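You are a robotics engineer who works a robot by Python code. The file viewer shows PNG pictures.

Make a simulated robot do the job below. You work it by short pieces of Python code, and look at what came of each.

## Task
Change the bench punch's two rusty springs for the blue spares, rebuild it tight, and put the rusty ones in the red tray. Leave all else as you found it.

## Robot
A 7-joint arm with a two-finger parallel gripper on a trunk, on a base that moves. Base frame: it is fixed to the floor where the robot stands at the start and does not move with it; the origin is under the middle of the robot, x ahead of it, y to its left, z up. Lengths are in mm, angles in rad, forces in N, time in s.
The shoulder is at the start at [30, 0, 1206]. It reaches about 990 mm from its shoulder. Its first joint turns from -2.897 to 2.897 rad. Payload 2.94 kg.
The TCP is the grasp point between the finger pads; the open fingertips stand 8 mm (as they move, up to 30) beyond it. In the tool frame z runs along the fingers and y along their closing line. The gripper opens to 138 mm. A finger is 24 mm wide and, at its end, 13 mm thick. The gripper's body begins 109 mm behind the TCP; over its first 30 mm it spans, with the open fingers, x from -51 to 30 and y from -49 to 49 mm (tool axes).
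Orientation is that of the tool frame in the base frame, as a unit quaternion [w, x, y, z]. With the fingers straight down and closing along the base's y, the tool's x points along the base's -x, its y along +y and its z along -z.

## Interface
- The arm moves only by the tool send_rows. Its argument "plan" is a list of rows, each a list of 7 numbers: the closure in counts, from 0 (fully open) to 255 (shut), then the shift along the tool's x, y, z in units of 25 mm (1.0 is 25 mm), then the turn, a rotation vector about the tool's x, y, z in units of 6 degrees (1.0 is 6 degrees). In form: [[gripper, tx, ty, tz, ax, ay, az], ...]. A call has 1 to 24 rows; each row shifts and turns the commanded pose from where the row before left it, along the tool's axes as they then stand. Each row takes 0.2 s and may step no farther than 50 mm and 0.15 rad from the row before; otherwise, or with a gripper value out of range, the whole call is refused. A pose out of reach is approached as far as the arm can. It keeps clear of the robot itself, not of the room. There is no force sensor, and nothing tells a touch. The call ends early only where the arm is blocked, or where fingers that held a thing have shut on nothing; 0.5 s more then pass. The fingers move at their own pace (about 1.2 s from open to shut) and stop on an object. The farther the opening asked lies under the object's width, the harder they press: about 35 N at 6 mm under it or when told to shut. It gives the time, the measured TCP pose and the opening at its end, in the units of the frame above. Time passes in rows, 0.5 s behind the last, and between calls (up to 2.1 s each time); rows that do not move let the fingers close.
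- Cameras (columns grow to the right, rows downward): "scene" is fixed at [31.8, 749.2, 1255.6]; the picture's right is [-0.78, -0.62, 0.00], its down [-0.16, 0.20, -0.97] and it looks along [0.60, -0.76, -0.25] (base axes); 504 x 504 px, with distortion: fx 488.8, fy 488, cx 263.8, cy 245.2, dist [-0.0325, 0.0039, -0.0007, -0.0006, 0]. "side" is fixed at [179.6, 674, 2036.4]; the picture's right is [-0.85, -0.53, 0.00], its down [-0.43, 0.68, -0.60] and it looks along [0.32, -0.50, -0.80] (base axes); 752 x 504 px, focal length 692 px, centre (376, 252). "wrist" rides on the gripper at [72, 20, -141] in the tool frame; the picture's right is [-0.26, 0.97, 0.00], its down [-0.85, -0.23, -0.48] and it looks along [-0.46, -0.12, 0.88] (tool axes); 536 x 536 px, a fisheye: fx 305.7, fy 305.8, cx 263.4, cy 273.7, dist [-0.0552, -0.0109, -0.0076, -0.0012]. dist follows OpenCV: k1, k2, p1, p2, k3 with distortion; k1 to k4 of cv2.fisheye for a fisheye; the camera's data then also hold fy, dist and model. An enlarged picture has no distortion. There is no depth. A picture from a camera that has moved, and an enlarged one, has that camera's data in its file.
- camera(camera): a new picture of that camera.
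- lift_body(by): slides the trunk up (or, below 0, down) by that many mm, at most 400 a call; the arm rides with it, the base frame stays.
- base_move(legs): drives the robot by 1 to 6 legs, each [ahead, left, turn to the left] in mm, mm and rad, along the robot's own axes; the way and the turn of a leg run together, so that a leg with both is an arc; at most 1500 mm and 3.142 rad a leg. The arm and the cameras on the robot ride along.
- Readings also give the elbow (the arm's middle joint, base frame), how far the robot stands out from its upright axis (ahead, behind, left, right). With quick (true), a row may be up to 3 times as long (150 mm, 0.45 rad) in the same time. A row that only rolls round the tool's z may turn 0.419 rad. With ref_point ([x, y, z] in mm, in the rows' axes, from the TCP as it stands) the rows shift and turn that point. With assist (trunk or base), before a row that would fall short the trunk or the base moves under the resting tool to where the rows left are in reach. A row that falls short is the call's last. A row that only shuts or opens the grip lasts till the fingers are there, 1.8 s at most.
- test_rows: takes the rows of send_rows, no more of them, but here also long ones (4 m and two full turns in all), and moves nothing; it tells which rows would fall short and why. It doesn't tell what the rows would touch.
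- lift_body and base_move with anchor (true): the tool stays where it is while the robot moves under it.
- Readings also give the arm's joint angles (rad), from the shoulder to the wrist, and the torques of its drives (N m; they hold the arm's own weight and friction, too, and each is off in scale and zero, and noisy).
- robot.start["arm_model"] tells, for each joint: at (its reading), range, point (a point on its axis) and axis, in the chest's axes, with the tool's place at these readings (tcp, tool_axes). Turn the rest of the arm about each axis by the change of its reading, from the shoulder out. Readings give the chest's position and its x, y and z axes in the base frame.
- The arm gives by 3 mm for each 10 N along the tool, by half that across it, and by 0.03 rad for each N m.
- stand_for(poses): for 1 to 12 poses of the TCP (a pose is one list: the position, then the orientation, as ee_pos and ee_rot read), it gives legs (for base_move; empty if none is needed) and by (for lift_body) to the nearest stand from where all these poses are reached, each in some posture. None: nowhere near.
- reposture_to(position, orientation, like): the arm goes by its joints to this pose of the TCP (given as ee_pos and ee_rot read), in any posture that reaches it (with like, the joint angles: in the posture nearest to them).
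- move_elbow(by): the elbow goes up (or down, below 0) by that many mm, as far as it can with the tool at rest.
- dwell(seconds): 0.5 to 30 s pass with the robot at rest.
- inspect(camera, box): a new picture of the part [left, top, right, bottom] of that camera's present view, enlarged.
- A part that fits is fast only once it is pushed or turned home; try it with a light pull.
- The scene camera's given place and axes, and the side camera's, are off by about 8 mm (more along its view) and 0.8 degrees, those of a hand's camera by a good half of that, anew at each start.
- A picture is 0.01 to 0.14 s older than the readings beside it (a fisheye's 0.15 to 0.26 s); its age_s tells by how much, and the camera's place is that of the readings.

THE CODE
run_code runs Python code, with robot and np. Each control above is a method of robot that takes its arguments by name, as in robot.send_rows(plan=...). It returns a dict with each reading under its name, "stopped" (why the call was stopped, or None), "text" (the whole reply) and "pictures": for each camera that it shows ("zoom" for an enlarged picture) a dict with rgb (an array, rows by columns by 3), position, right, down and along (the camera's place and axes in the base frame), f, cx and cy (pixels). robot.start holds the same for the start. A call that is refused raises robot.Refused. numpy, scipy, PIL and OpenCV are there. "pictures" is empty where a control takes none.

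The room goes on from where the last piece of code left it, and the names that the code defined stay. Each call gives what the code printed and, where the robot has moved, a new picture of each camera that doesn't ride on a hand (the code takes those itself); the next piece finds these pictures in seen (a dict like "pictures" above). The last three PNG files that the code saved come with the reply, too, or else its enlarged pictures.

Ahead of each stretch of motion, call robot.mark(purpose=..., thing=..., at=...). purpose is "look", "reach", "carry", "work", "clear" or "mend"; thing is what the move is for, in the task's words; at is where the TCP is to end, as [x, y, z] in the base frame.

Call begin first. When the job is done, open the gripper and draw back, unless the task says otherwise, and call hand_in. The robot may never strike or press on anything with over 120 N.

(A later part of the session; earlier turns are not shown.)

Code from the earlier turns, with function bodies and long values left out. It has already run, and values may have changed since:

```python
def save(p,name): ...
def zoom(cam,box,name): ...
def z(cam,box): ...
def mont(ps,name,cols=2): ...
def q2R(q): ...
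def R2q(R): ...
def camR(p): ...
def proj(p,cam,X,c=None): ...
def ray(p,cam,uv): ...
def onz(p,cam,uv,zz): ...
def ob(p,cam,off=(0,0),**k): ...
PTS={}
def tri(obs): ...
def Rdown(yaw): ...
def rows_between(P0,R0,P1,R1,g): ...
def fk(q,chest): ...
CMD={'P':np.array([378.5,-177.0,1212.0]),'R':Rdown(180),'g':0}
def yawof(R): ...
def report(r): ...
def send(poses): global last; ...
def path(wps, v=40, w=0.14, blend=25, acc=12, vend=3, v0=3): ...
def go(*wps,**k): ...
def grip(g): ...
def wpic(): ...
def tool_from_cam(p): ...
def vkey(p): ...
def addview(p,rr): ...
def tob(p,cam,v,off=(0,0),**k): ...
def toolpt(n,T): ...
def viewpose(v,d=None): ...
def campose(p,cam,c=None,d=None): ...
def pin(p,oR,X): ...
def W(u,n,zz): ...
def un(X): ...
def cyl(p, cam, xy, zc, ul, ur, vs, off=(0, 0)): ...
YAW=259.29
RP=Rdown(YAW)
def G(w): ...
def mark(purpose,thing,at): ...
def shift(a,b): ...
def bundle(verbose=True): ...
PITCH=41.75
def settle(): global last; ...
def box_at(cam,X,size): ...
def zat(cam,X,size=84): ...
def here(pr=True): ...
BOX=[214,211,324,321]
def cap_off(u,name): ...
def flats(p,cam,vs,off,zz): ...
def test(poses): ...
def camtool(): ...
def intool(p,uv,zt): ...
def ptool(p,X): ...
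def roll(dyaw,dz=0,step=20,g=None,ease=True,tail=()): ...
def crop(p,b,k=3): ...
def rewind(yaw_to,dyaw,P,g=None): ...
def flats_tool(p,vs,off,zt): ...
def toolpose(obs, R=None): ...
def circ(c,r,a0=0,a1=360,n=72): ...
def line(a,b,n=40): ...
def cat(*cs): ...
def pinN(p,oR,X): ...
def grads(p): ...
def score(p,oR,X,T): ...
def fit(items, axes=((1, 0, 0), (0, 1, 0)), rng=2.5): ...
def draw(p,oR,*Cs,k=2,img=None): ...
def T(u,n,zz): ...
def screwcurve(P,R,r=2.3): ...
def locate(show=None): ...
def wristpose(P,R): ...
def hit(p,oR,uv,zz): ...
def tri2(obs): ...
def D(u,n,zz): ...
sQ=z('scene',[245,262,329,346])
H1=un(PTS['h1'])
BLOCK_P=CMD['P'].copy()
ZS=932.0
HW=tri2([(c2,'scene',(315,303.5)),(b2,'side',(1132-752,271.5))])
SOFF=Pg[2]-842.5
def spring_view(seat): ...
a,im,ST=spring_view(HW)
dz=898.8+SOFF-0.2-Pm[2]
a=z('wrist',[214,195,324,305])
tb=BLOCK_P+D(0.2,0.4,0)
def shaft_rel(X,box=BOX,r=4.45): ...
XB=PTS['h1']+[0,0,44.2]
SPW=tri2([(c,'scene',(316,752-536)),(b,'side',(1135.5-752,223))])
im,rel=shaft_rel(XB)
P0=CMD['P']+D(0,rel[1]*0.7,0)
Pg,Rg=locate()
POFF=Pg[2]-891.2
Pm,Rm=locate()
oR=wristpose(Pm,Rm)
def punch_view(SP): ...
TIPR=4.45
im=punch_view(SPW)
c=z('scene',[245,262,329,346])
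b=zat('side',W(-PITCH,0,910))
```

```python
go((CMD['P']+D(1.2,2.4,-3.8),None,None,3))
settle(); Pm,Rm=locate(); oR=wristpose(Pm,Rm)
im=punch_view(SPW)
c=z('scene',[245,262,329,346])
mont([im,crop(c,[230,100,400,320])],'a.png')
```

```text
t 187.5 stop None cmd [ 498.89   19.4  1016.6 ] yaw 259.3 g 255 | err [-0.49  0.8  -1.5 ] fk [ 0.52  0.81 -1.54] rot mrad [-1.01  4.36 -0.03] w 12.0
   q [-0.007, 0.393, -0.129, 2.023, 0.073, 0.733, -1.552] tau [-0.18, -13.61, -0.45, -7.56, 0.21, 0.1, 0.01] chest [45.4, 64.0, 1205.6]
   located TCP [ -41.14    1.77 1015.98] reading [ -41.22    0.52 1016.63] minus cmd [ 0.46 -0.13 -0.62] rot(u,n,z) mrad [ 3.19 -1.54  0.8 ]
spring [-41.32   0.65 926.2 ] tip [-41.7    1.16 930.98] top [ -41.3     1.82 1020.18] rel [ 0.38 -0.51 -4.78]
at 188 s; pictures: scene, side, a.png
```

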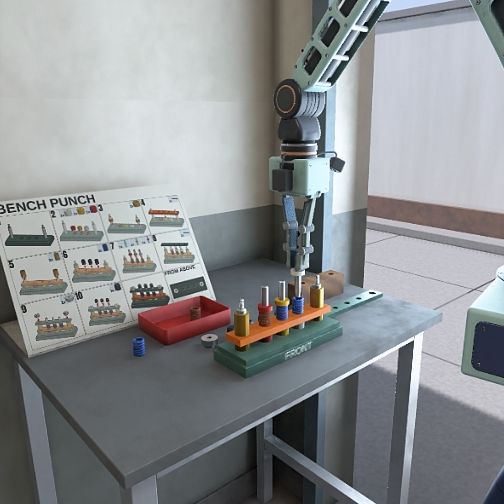

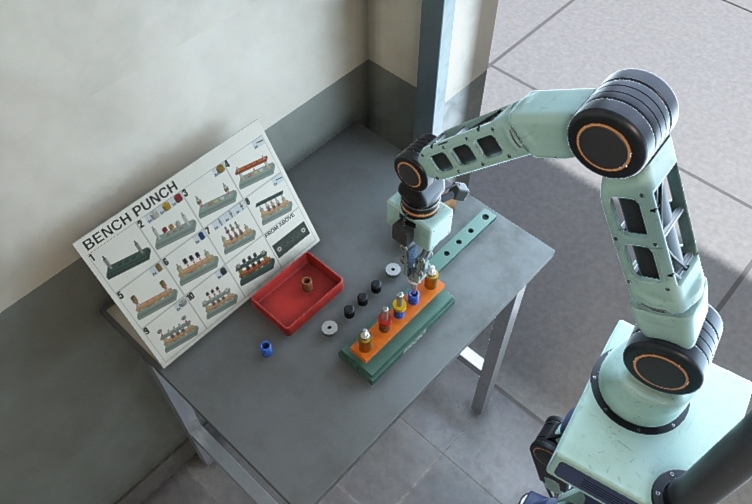

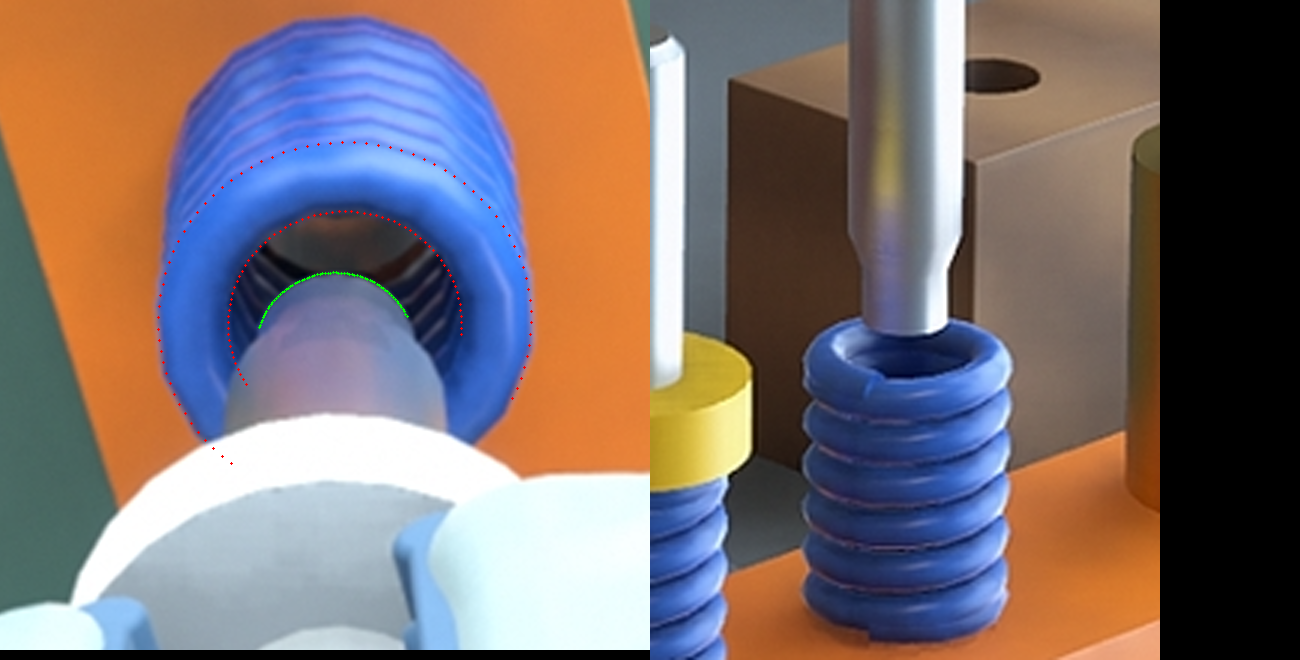

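```python
P0=CMD['P']+D(0.1,-0.7,0); zt=928.4+POFF-Pm[2]
go((P0+D(0,0,-3),None,None,4),(P0+D(0,0,-40),None,None,6))
Pm,Rm=locate(); assert Pm[2]-CMD['P'][2]<1.5
go((P0+D(0,0,zt-0.3),None,None,4),vend=2)
settle(); report(last); Pm,Rm=locate()
c=z('scene',[245,262,329,346]); a=z('wrist',BOX)
mont([a,c,sQ],'a.png',3)
```

```text
t 189.9 stop None cmd [498.22  19.63 976.6 ] yaw 259.3 g 255 | err [-0.12  1.67 -1.3 ] fk [ 2.59  1.14 -0.96] rot mrad [-1.01  4.36 -0.03] w 12.0
   q [-0.021, 0.476, -0.145, 2.04, 0.112, 0.634, -1.583] tau [-0.21, -14.15, -0.57, -6.56, 0.19, -0.06, -0.06] chest [45.4, 64.0, 1205.3]
   located TCP [-40.48   1.9  975.23] reading [-40.64   2.95 975.28] minus cmd [ 1.02  0.7  -1.36] rot(u,n,z) mrad [ 4.22  0.9  -0.42]
t 190.9 stop None cmd [498.22  19.63 968.71] yaw 259.3 g 255 | err [ 0.58  1.07 -1.31] fk [ 1.12  0.66 -0.79] rot mrad [-1.01  4.36 -0.03] w 12.0
   q [-0.017, 0.492, -0.141, 2.044, 0.113, 0.616, -1.585] tau [-0.07, -12.48, -0.26, -6.22, 0.3, -0.21, -0.07] chest [45.0, 64.0, 1205.4]
t 191.4 stop None cmd [498.22  19.63 968.71] yaw 259.3 g 255 | err [ 0.58  1.07 -1.31] fk [ 1.16  1.15 -0.91] rot mrad [ 0.26  2.82 -0.03] w 12.0
   q [-0.017, 0.492, -0.14, 2.044, 0.113, 0.616, -1.585] tau [-0.52, -13.16, -0.42, -6.34, 0.22, -0.2, -0.02] chest [45.0, 64.0, 1205.3]
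   located TCP [-40.8    1.77 968.52] reading [-40.58   1.83 968.87] minus cmd [ 0.7   0.57 -0.2 ] rot(u,n,z) mrad [ 2.34 -1.19 -0.42]
at 191 s; pictures: scene, side, a.png
```

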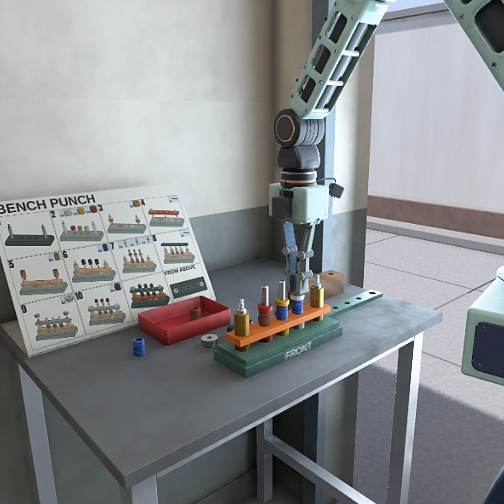

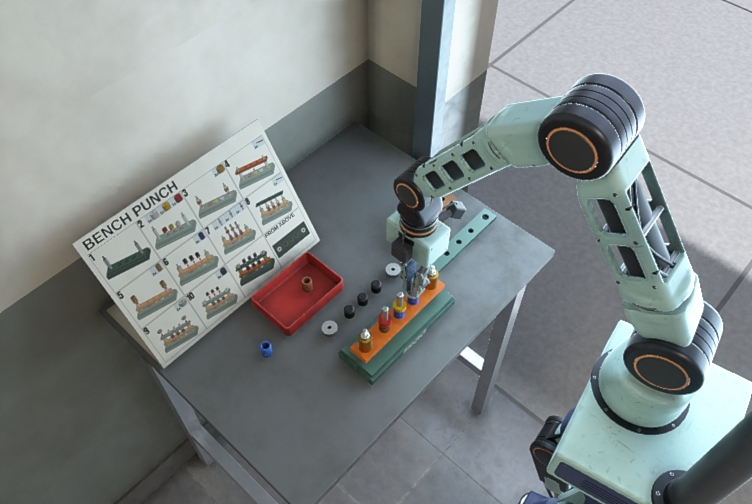

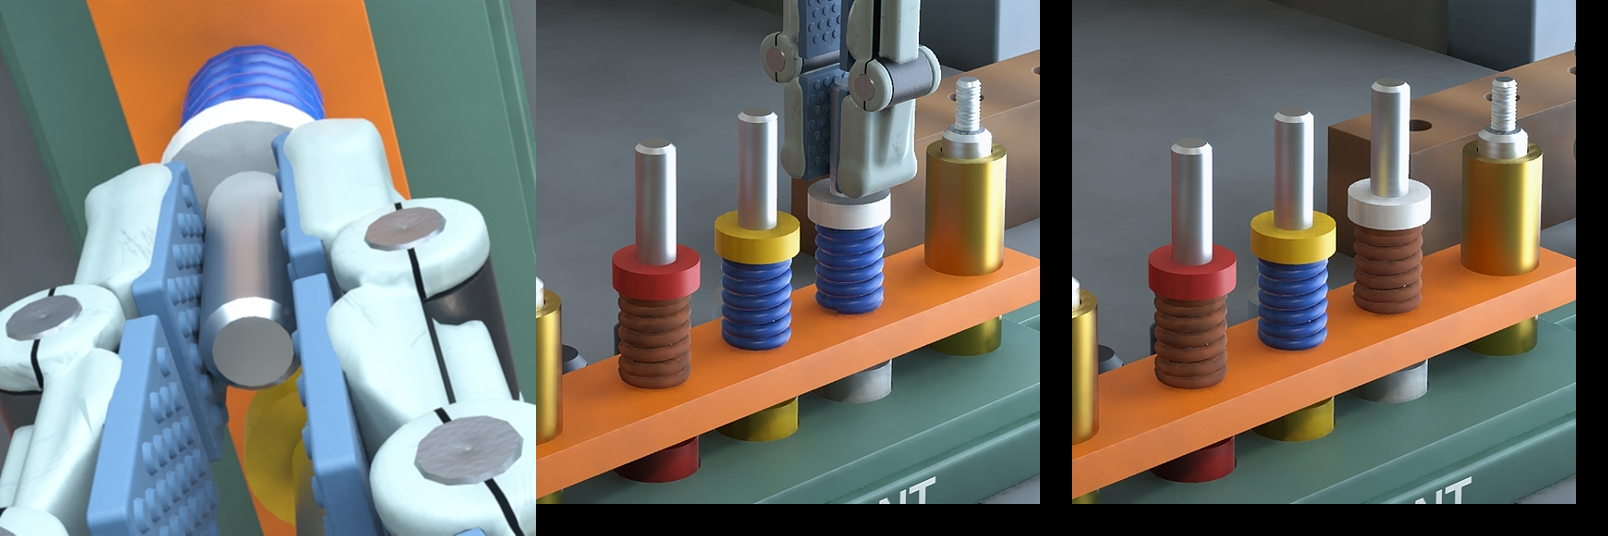

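```python
P0=CMD['P']+D(-0.85,-1.25,0.2)
send([(P0,RP,255)])
Pm,Rm=locate()
mark('clear','white punch',P0+D(0,0,42))
grip(G(24))
mark('reach','red punch',W(PITCH,0,968.4))
go((P0+D(0,0,48),None,None,16),(W(PITCH-0.8,-0.4,1017),),(W(PITCH-0.8,-0.4,969),None,None,14),blend=12)
settle(); Pm,Rm=locate(); oR=wristpose(Pm,Rm)
im,rel=shaft_rel(W(PITCH,0,972.3))
c=z('scene',[245,262,329,346]); b=zat('side',W(-PITCH,0,910))
im2,_=shaft_rel(W(-PITCH,0,972.3),box_at('wrist',W(-PITCH,0,972.3),100))
mont([im,b,c,im2],'a.png')
```

```text
t 191.8 stop None cmd [496.83  19.03 968.91] yaw 259.3 g 255 | err [ 1.87  1.67 -1.51] fk [ 2.6   1.72 -0.72] rot mrad [-1.28  1.54  2.79] w 12.0
   q [-0.016, 0.49, -0.14, 2.046, 0.115, 0.614, -1.587] tau [0.22, -12.59, -0.72, -5.37, 0.15, 0.04, -0.06] chest [45.1, 64.1, 1205.3]
   located TCP [-40.8    1.82 968.55] reading [-40.72   1.71 968.85] minus cmd [ 1.55  1.87 -0.37] rot(u,n,z) mrad [ 1.18 -0.43 -0.05]
t 192.4 stop None cmd [496.83  19.03 968.91] yaw 259.3 g 211 | err [ 0.17  2.17 -1.81] fk [ 1.84  0.19 -1.9 ] rot mrad [ 1.28 -1.54 -0.03] w 24.1
   q [-0.01, 0.49, -0.138, 2.051, 0.117, 0.607, -1.592] tau [-0.88, -13.46, -0.61, -6.67, 0.04, 0.1, 0.06] chest [45.3, 64.0, 1205.3]
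t 195.0 stop None cmd [511.97 100.94 969.  ] yaw 259.3 g 211 | err [-0.47  0.76 -2.4 ] fk [ 0.99  1.01 -1.51] rot mrad [ 1.28 -1.54 -0.03] w 24.1
   q [-0.164, 0.513, -0.094, 2.002, 0.08, 0.63, -1.368] tau [-0.29, -14.76, -0.2, -6.45, 0.18, -0.05, 0.0] chest [45.2, 64.0, 1205.3]
   located TCP [ 41.61  -0.44 967.88] reading [ 41.05   0.32 968.18] minus cmd [ 0.66 -0.04 -1.12] rot(u,n,z) mrad [ 0.67 -0.12  2.05]
shaft [ 41.46   0.36 972.3 ] rel [-0.15  0.8   4.42]
shaft [-41.4    1.32 972.3 ] rel [-83.02   1.77   4.42]
at 196 s; pictures: scene, side, a.png
```

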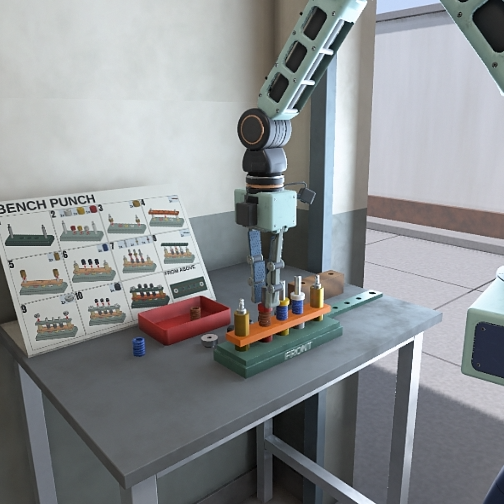

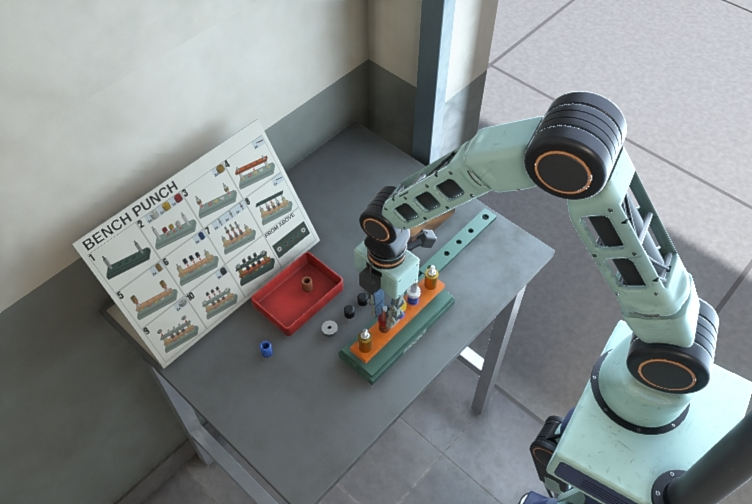

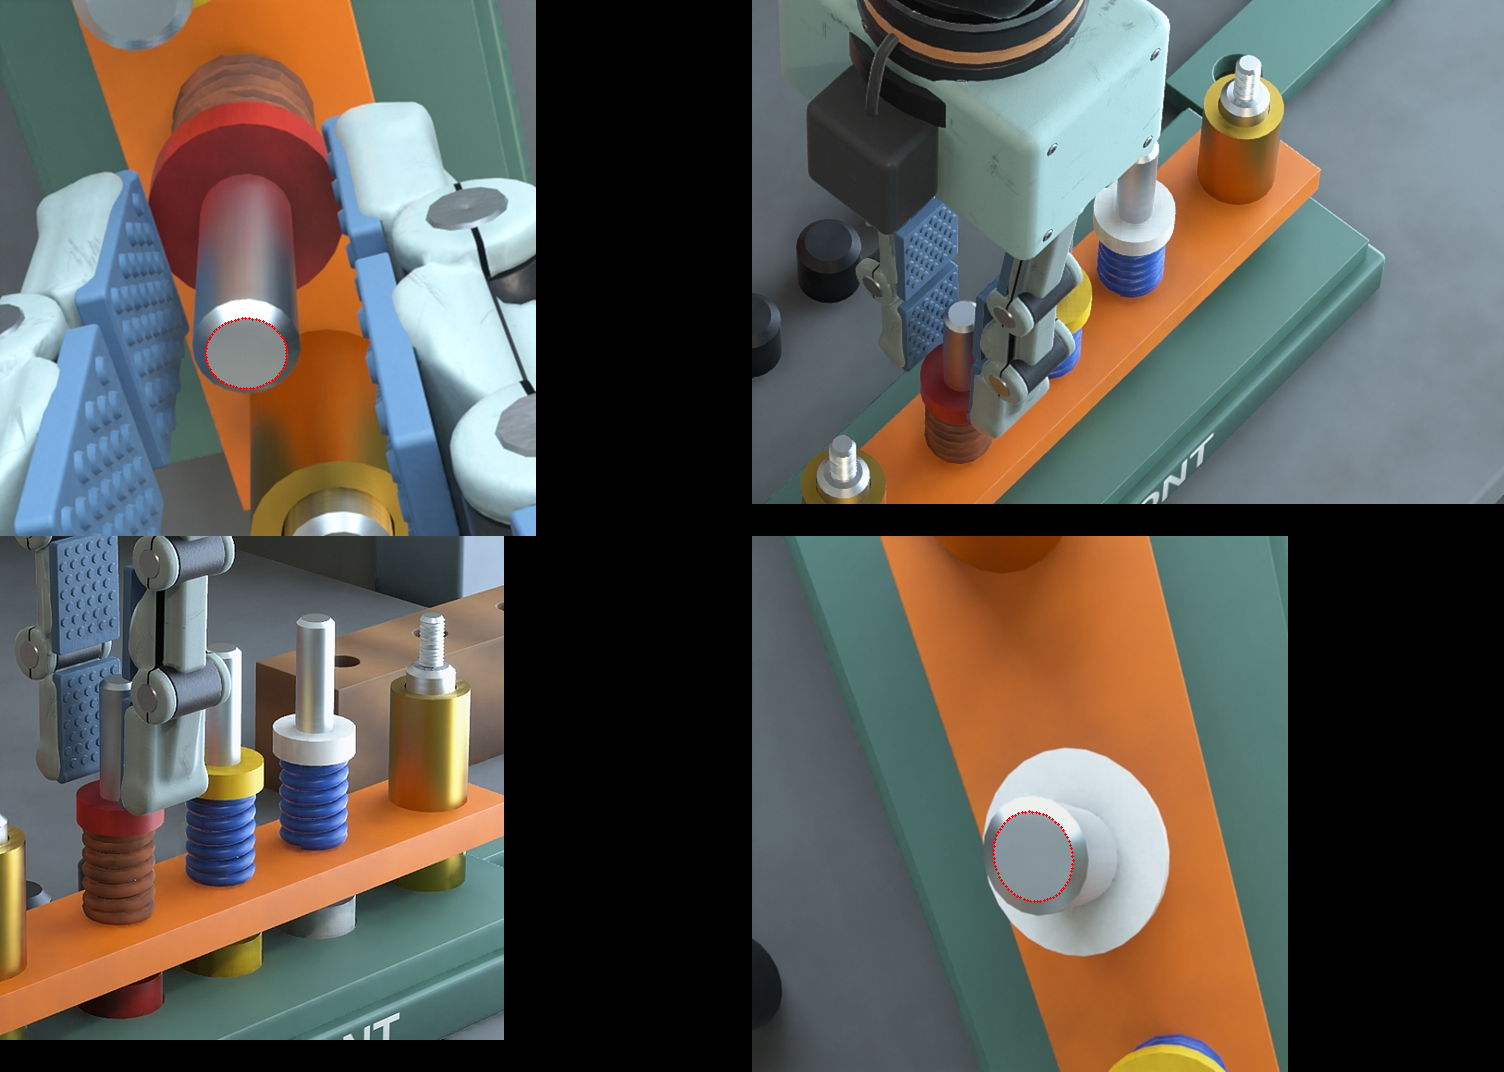

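```python
mark('carry','red punch',W(H1[0],H1[1],931))
P0=CMD['P']+D(0,0.6,0.3)
send([(P0,RP,G(19)),(P0,RP,255)])
assert 10<last['gripper_width']<13.5
settle(); Pg,Rg=locate(); POFF=Pg[2]-928.3
go((P0+D(0,0,20),None,None,6),(P0+D(0,0,55),None,None,10),(P0+D(0,0,102),),(W(H1[0]-1.3,H1[1]+0.5,1068),),(W(H1[0]-1.3,H1[1]+0.5,891.2+POFF+45+7),None,None,18),blend=22)
settle(); Pm,Rm=locate(); oR=wristpose(Pm,Rm)
a=z('wrist',[214,180,324,290]); c=zat('scene',PTS['h1']+[0,0,20]); b=zat('side',PTS['h1']+[0,0,20]); c2=z('scene',[225,262,309,346])
mont([a,b,c,c2],'a.png')
```

```text
t 196.7 stop None cmd [512.56 100.83 969.3 ] yaw 259.3 g 255 | err [-0.96  0.97 -2.6 ] fk [ 0.5   1.12 -1.81] rot mrad [0.   0.   2.79] w 12.1
   q [-0.164, 0.513, -0.094, 2.002, 0.08, 0.63, -1.368] tau [-0.15, -14.44, -0.08, -6.15, 0.2, 0.01, -0.01] chest [45.3, 64.0, 1205.3]
   located TCP [ 41.58  -0.34 967.83] reading [ 41.06   0.42 968.18] minus cmd [ 0.63 -0.54 -1.47] rot(u,n,z) mrad [ 0.67 -0.12  2.05]
t 202.1 stop None cmd [ 596.99 -151.28  982.73] yaw 259.3 g 255 | err [-1.39  1.18 -1.23] fk [ 0.65 -0.01 -0.37] rot mrad [0.   0.   2.79] w 12.1
   q [0.269, 0.756, -0.182, 1.496, 0.159, 0.904, -1.885] tau [0.14, -19.76, -0.88, -8.36, 0.17, 0.08, 0.03] chest [45.3, 64.0, 1205.4]
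   located TCP [-190.28  129.6   983.54] reading [-189.94  129.79  982.29] minus cmd [ 0.79 -0.42  0.81] rot(u,n,z) mrad [ 0.9   0.07 -2.48]
at 203 s; pictures: scene, side, a.png
```

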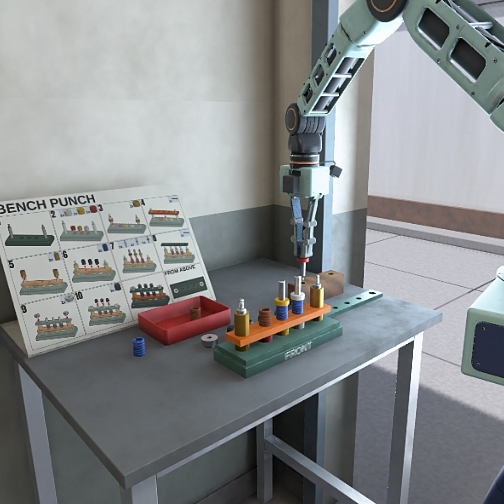

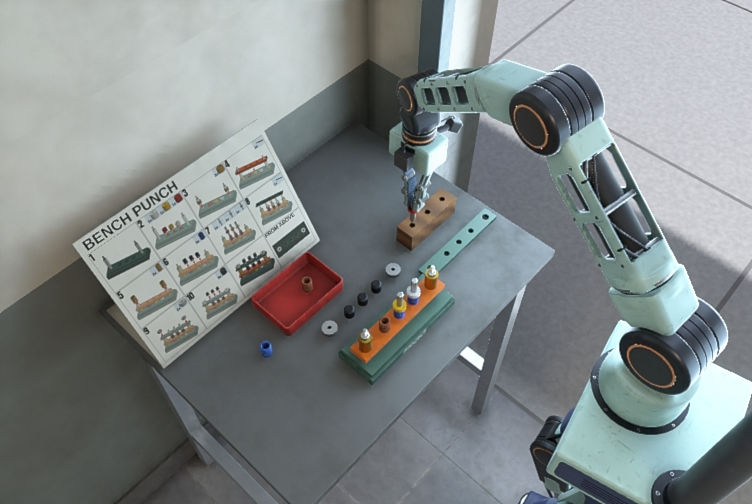

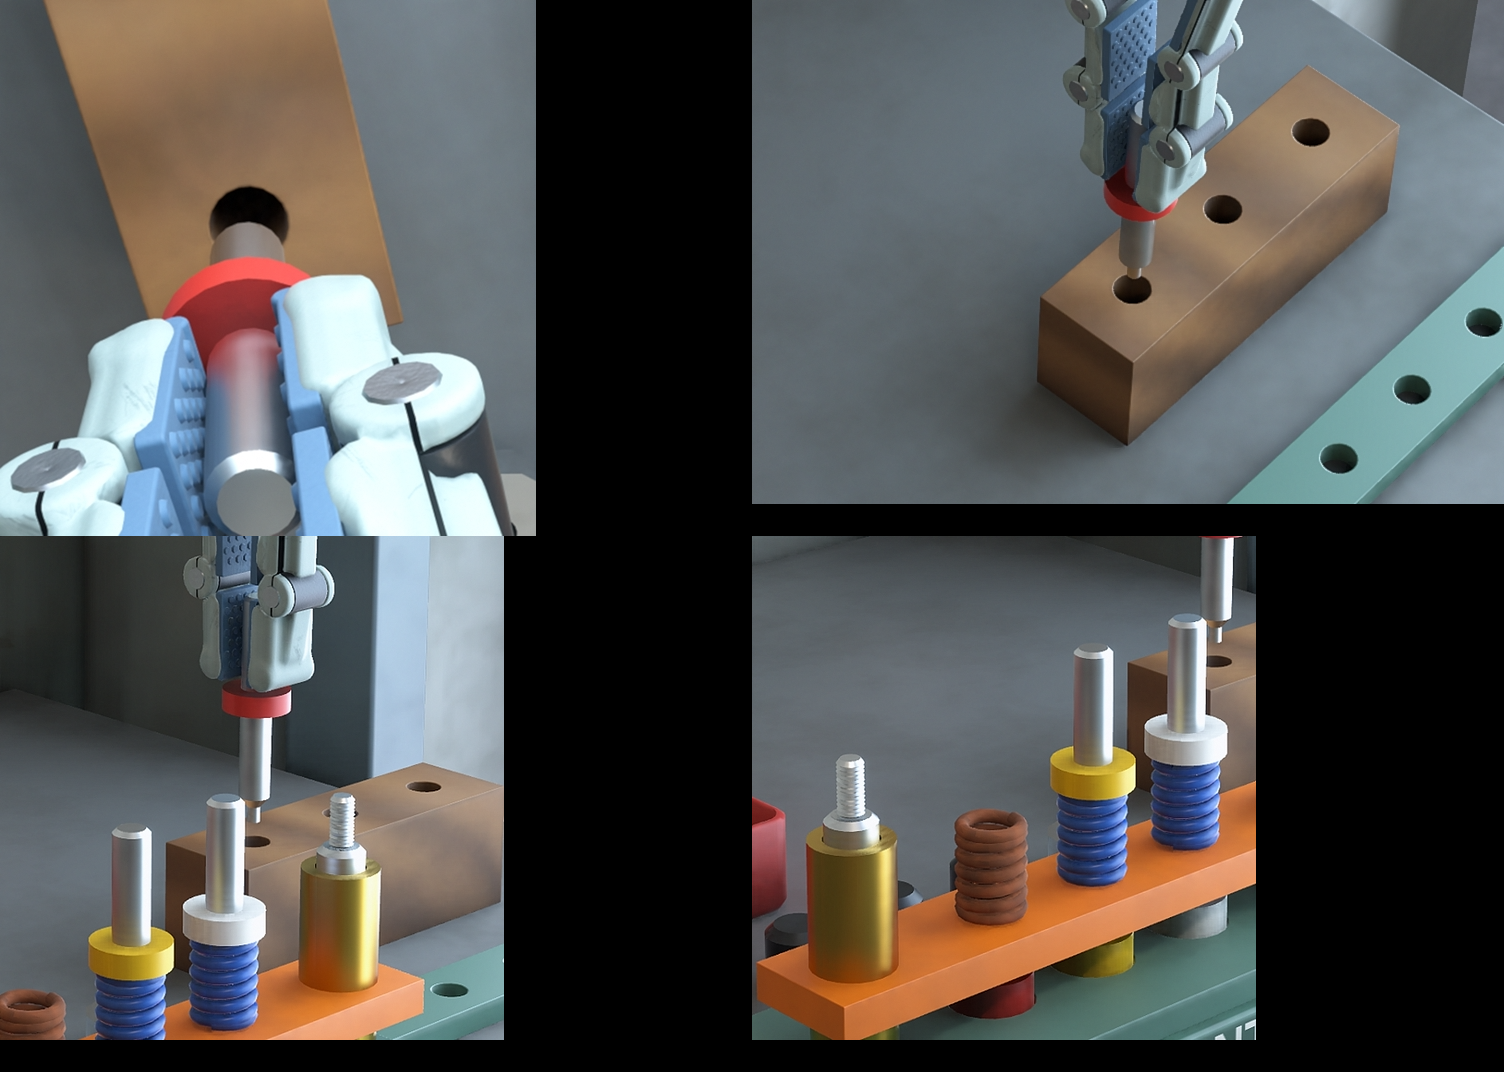

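```python
ch=circ(PTS['h1'],6.6,YAW-100,YAW+100); dh=fit([(a,oR,ch)]); hole=PTS['h1']+dh
print(cyl(c,'scene',PTS['h1'],920,240,271,[718,801],(0,536)))
tp0=Pm+Rm@np.array([0,0,POFF+33.5]); ct=circ(tp0,5.9,YAW-80,YAW+60); dt=fit([(a,oR,ct)],rng=1.6); tp=tp0+dt
rel=un(hole)-un(tp); print('hole',un(hole),'shoulder',un(tp),'in tool',Rm.T@(tp-Pm),'rel',rel)
t2=tri2([(c,'scene',(254.5,821-536)),(b,'side',(1134.5-752,273))]); print(un(t2))
assert np.hypot(rel[0],rel[1])<2
P0=CMD['P']+D(rel[0]*0.6,rel[1]*0.8+0.2,0); zt=891.2+POFF-CMD['P'][2]+0.3
go((P0+D(0,0,-4),None,None,4),(P0+D(0,0,-25),None,None,5))
Pm,Rm=locate(); assert Pm[2]-CMD['P'][2]<2
go((P0+D(0,0,zt+6),None,None,7),(P0+D(0,0,zt),None,None,4),vend=2)
settle(); Pm,Rm=locate()
c=zat('scene',PTS['h1']+[0,0,20]); b=zat('side',PTS['h1']+[0,0,20]); mont([c,b],'a.png')
```

```text
(np.float64(11.7), [np.float64(942.1), np.float64(909.3)])
hole [-189.88  129.87  891.18] shoulder [-191.03  129.81  910.51] in tool [ 0.76 -0.28 73.03] rel [  1.16   0.06 -19.32]
[-190.91  129.59  899.12]
t 204.2 stop None cmd [ 597.37 -150.64  957.73] yaw 259.3 g 255 | err [-0.67  2.24 -0.83] fk [ 1.52  2.57 -1.56] rot mrad [0.   0.   2.79] w 12.1
   q [0.272, 0.798, -0.169, 1.503, 0.162, 0.855, -1.885] tau [-0.42, -19.22, -0.99, -8.14, 0.15, 0.08, -0.05] chest [45.3, 64.0, 1205.4]
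   located TCP [-188.72  130.26  957.3 ] reading [-189.34  130.73  956.6 ] minus cmd [ 1.66 -0.01 -0.43] rot(u,n,z) mrad [0.11 0.05 1.52]
t 205.4 stop None cmd [ 597.37 -150.64  931.03] yaw 259.3 g 255 | err [ 0.53  1.84 -3.23] fk [ 1.15  2.43 -1.73] rot mrad [1.54 1.28 2.79] w 12.1
   q [0.279, 0.845, -0.159, 1.503, 0.166, 0.81, -1.887] tau [-0.85, -19.16, -0.14, -7.35, 0.35, 0.01, -0.06] chest [45.2, 63.9, 1205.4]
   located TCP [-189.08  130.31  930.7 ] reading [-190.21  130.27  930.1 ] minus cmd [ 1.29  0.04 -0.33] rot(u,n,z) mrad [ 0.64 -2.62  1.18]
at 206 s; pictures: scene, side, a.png
```

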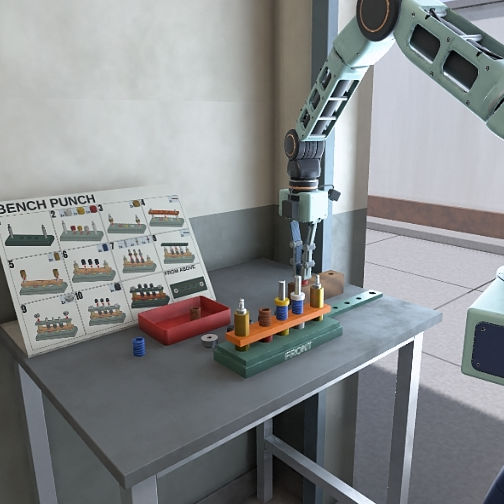

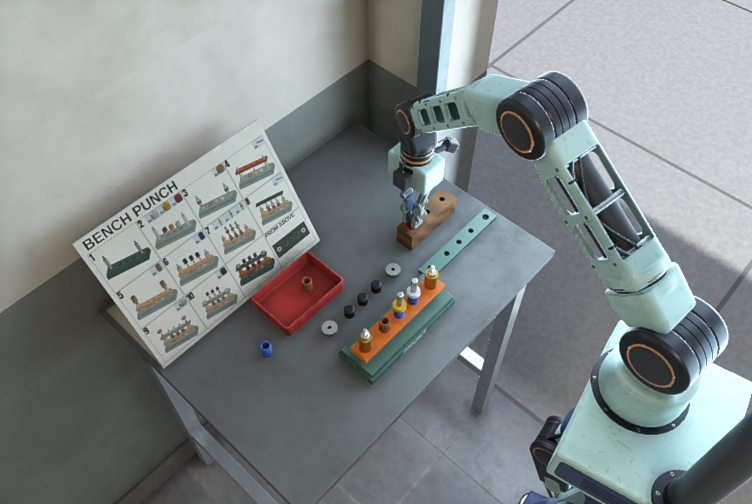

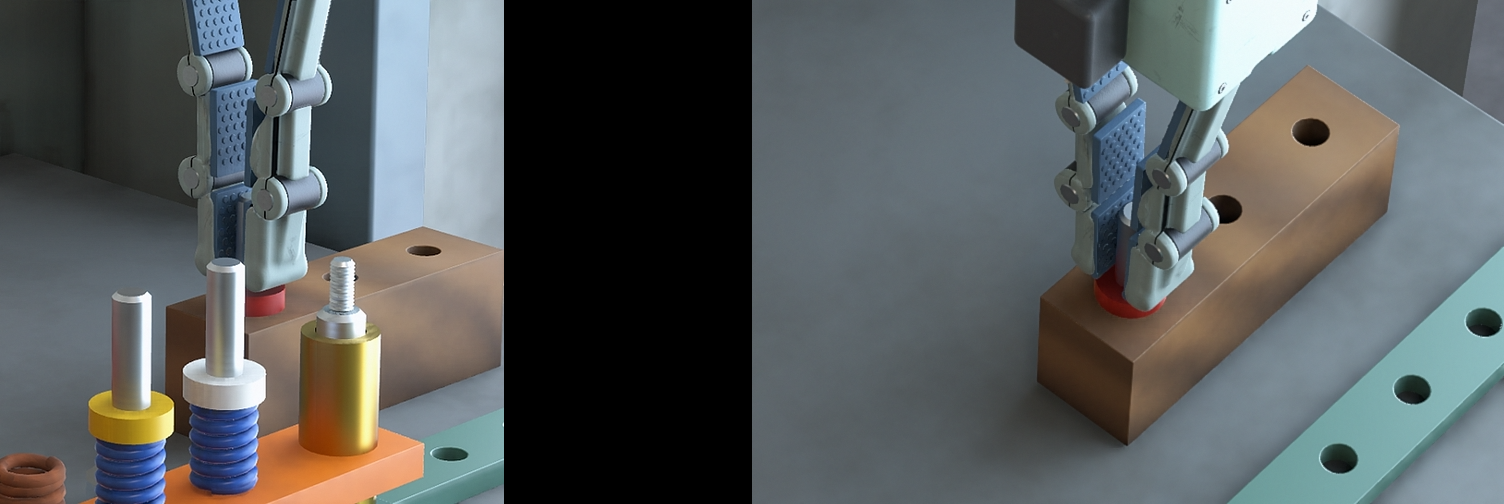

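```python
BLOCK_P=CMD['P'].copy()
mark('clear','red punch',CMD['P']+D(0,0,45))
grip(G(34))
mark('reach','left rusty spring',W(PITCH,0,ZS))
go((CMD['P']+D(0,0,45),),(CMD['P']+D(0,0,88),),(W(PITCH-0.7,-0.3,1020),),(W(PITCH-0.7,-0.3,ZS),None,None,18),blend=20)
settle(); Pm,Rm=locate(); oR=wristpose(Pm,Rm)
a=z('wrist',BOX); c=z('scene',[225,262,309,346])
X=W(PITCH,0,926); cs=cat(circ(X,10.7),circ(X,6.7)); d=fit([(a,oR,cs)]); print('rel',un(X+d)-un(Pm))
mont([draw(a,oR,cs[0]+d,k=1),c],'a.png',2)
```

```text
t 206.6 stop None cmd [ 597.37 -150.64  931.03] yaw 259.3 g 193 | err [ 0.63  1.84 -3.23] fk [ 1.63  2.27 -1.73] rot mrad [-1.28  1.54  2.79] w 34.0
   q [0.279, 0.845, -0.159, 1.503, 0.166, 0.808, -1.887] tau [0.07, -18.96, -0.78, -7.4, 0.2, -0.04, -0.03] chest [45.2, 64.0, 1205.4]
t 210.5 stop None cmd [512.09 101.02 932.  ] yaw 259.3 g 193 | err [-0.29  0.28 -0.1 ] fk [ 1.37  0.39 -1.07] rot mrad [-1.28  1.54  2.79] w 34.0
   q [-0.192, 0.599, -0.129, 2.004, 0.141, 0.548, -1.422] tau [-0.3, -14.92, -0.56, -5.89, 0.17, -0.08, 0.02] chest [45.2, 63.9, 1206.1]
   located TCP [ 41.41   0.41 931.19] reading [ 41.39   0.87 930.74] minus cmd [ 0.36  0.71 -0.81] rot(u,n,z) mrad [1.24 0.96 1.25]
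rel [ 0.87  0.16 -5.19]
at 211 s; pictures: scene, side, a.png
```

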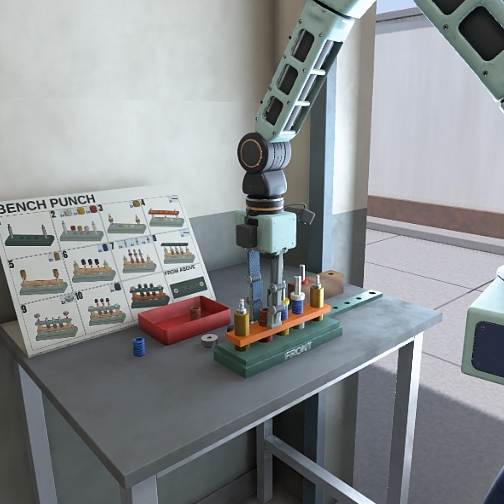

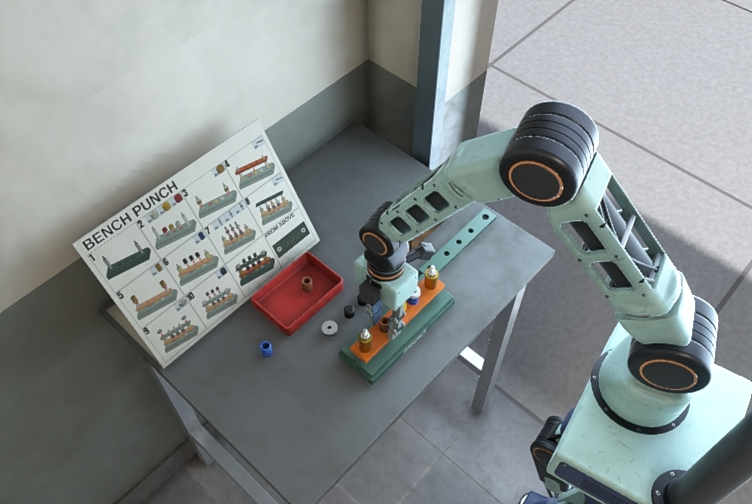

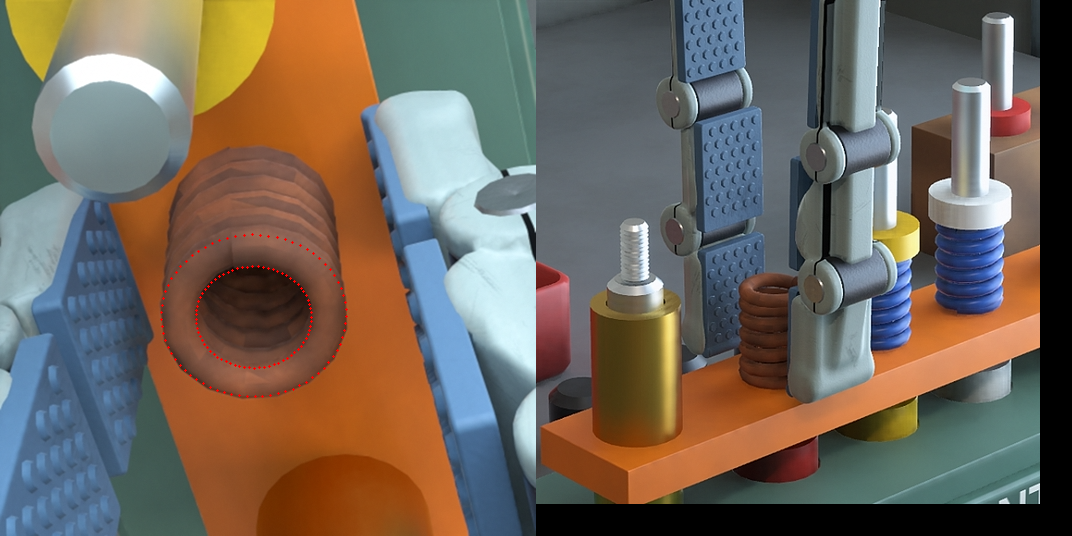

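```python
mark('carry','left rusty spring',W(108,203,877.4))
grip(G(10))
assert 18<last['gripper_width']<24
go((CMD['P']+D(0,0,15),None,None,10),(CMD['P']+D(0,0,88),),(W(108,203,1005),),(W(108,203,891),),(W(108,203,877.9),None,None,5),blend=30,vend=2)
assert 18<last['gripper_width']<24
Pm,Rm=locate()
b0=zat('side',W(108,202,865)); c2=z('scene',[225,262,309,346]); b2=zat('side',W(PITCH,0,910)); cL=zat('scene',PTS['spL']); bL=zat('side',PTS['spL'])
mont([b0,b2,c2,cL,bL],'a.png',2)
print(proj(cL,'scene',PTS['spL'])+[752,504],proj(bL,'side',PTS['spL'])+[0,1008])
```

```text
t 211.7 stop None cmd [512.09 101.02 932.  ] yaw 259.3 g 237 | err [ 0.01  0.68 -0.3 ] fk [ 1.47  0.49 -1.07] rot mrad [-1.28  1.54  2.79] w 22.1
   q [-0.192, 0.599, -0.129, 2.004, 0.141, 0.548, -1.421] tau [-0.3, -14.94, -0.36, -6.32, 0.15, -0.01, -0.02] chest [45.3, 64.0, 1206.1]
t 215.5 stop None cmd [724.29 129.02 877.9 ] yaw 259.3 g 237 | err [-0.39  1.48 -1.9 ] fk [ 1.    1.89 -1.12] rot mrad [0.   0.   2.79] w 22.1
   q [-0.152, 1.171, -0.108, 0.998, 0.12, 0.979, -1.342] tau [-0.19, -22.09, -0.64, -7.51, 0.12, -0.19, -0.06] chest [45.3, 65.0, 1207.3]
   located TCP [108.6  202.59 877.43] reading [110.28 201.82 876.58] minus cmd [ 0.6  -0.41 -0.47] rot(u,n,z) mrad [1.17 0.07 0.33]
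[1007.12  758.76] [ 377.38 1265.54]
at 216 s; pictures: scene, side, a.png
```

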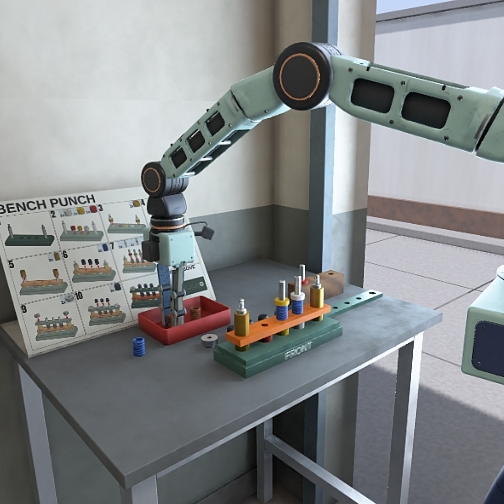

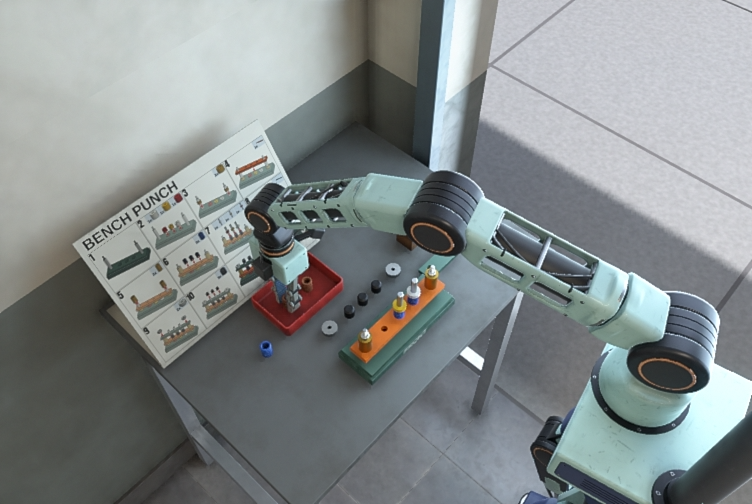

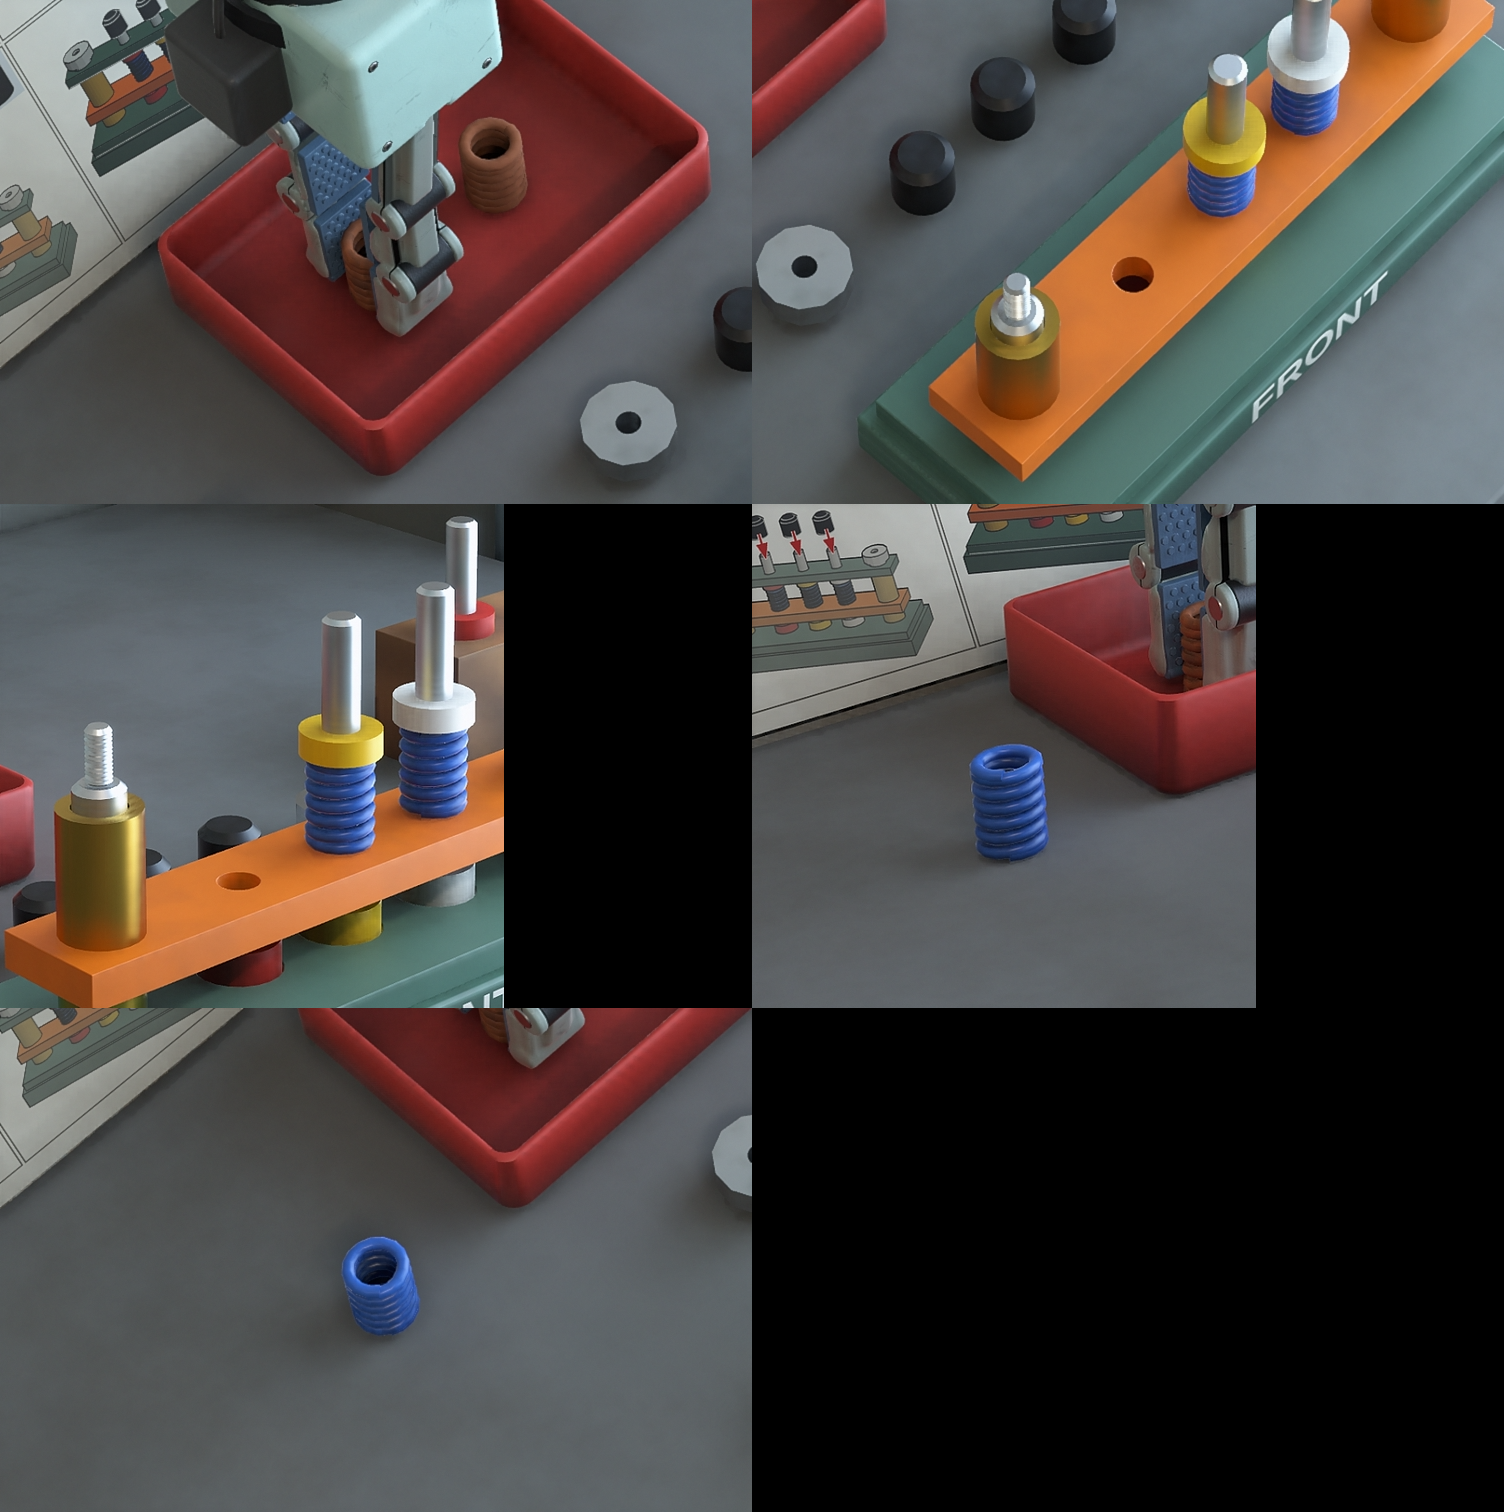

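```python
HR=tri2([(c2,'scene',(238.5,881-504)),(b2,'side',(1133-752,274.5))]); print('red hole',un(HR))
STL=tri2([(c2,'scene',(98,726.5-504)),(b2,'side',(1017.5-752,281.5))]); print('stud L',un(STL))
SL=un(PTS['spL'])
mark('clear','left rusty spring',W(108,203,925))
grip(G(36))
mark('reach','left blue spare spring',W(SL[0],SL[1],874.5))
go((W(108,203,935),),(W(SL[0]-0.6,SL[1]+0.3,935),),(W(SL[0]-0.6,SL[1]+0.3,908),None,None,15),blend=22,v=28)
settle(); Pm,Rm=locate(); oR=wristpose(Pm,Rm)
a=z('wrist',BOX); b=zat('side',W(108,202,865))
X=W(SL[0],SL[1],869.6); cs=cat(circ(X,10.7),circ(X,6.7)); d=fit([(a,oR,cs)]); rel=un(X+d)-un(Pm); print('rel',rel)
mont([draw(a,oR,cs[0]+d,k=1),b],'a.png')
```

```text
red hole [ 41.65   0.18 898.56]
stud L [ 94.33   0.29 961.12]
t 216.3 stop None cmd [724.29 129.02 877.9 ] yaw 259.3 g 189 | err [-0.69  0.98 -1.8 ] fk [ 1.6   3.02 -1.18] rot mrad [0.   0.   2.79] w 36.1
   q [-0.152, 1.171, -0.106, 0.998, 0.12, 0.977, -1.342] tau [-0.11, -22.46, -0.97, -8.19, 0.13, -0.02, -0.05] chest [45.5, 65.0, 1207.3]
t 218.7 stop None cmd [694.11 239.12 908.  ] yaw 259.3 g 189 | err [-1.41  2.48 -3.6 ] fk [-0.72  2.25 -2.39] rot mrad [-1.54 -1.28  2.79] w 36.1
   q [-0.339, 1.086, -0.12, 1.08, 0.129, 0.981, -1.175] tau [-0.44, -21.85, -0.87, -8.19, 0.14, 0.08, -0.02] chest [44.3, 64.2, 1205.9]
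   located TCP [210.36 151.57 905.43] reading [212.04 152.37 905.83] minus cmd [-0.22 -1.32 -2.57] rot(u,n,z) mrad [ 0.25 -0.93  1.46]
rel [  0.76   2.26 -35.83]
at 219 s; pictures: scene, side, a.png
```

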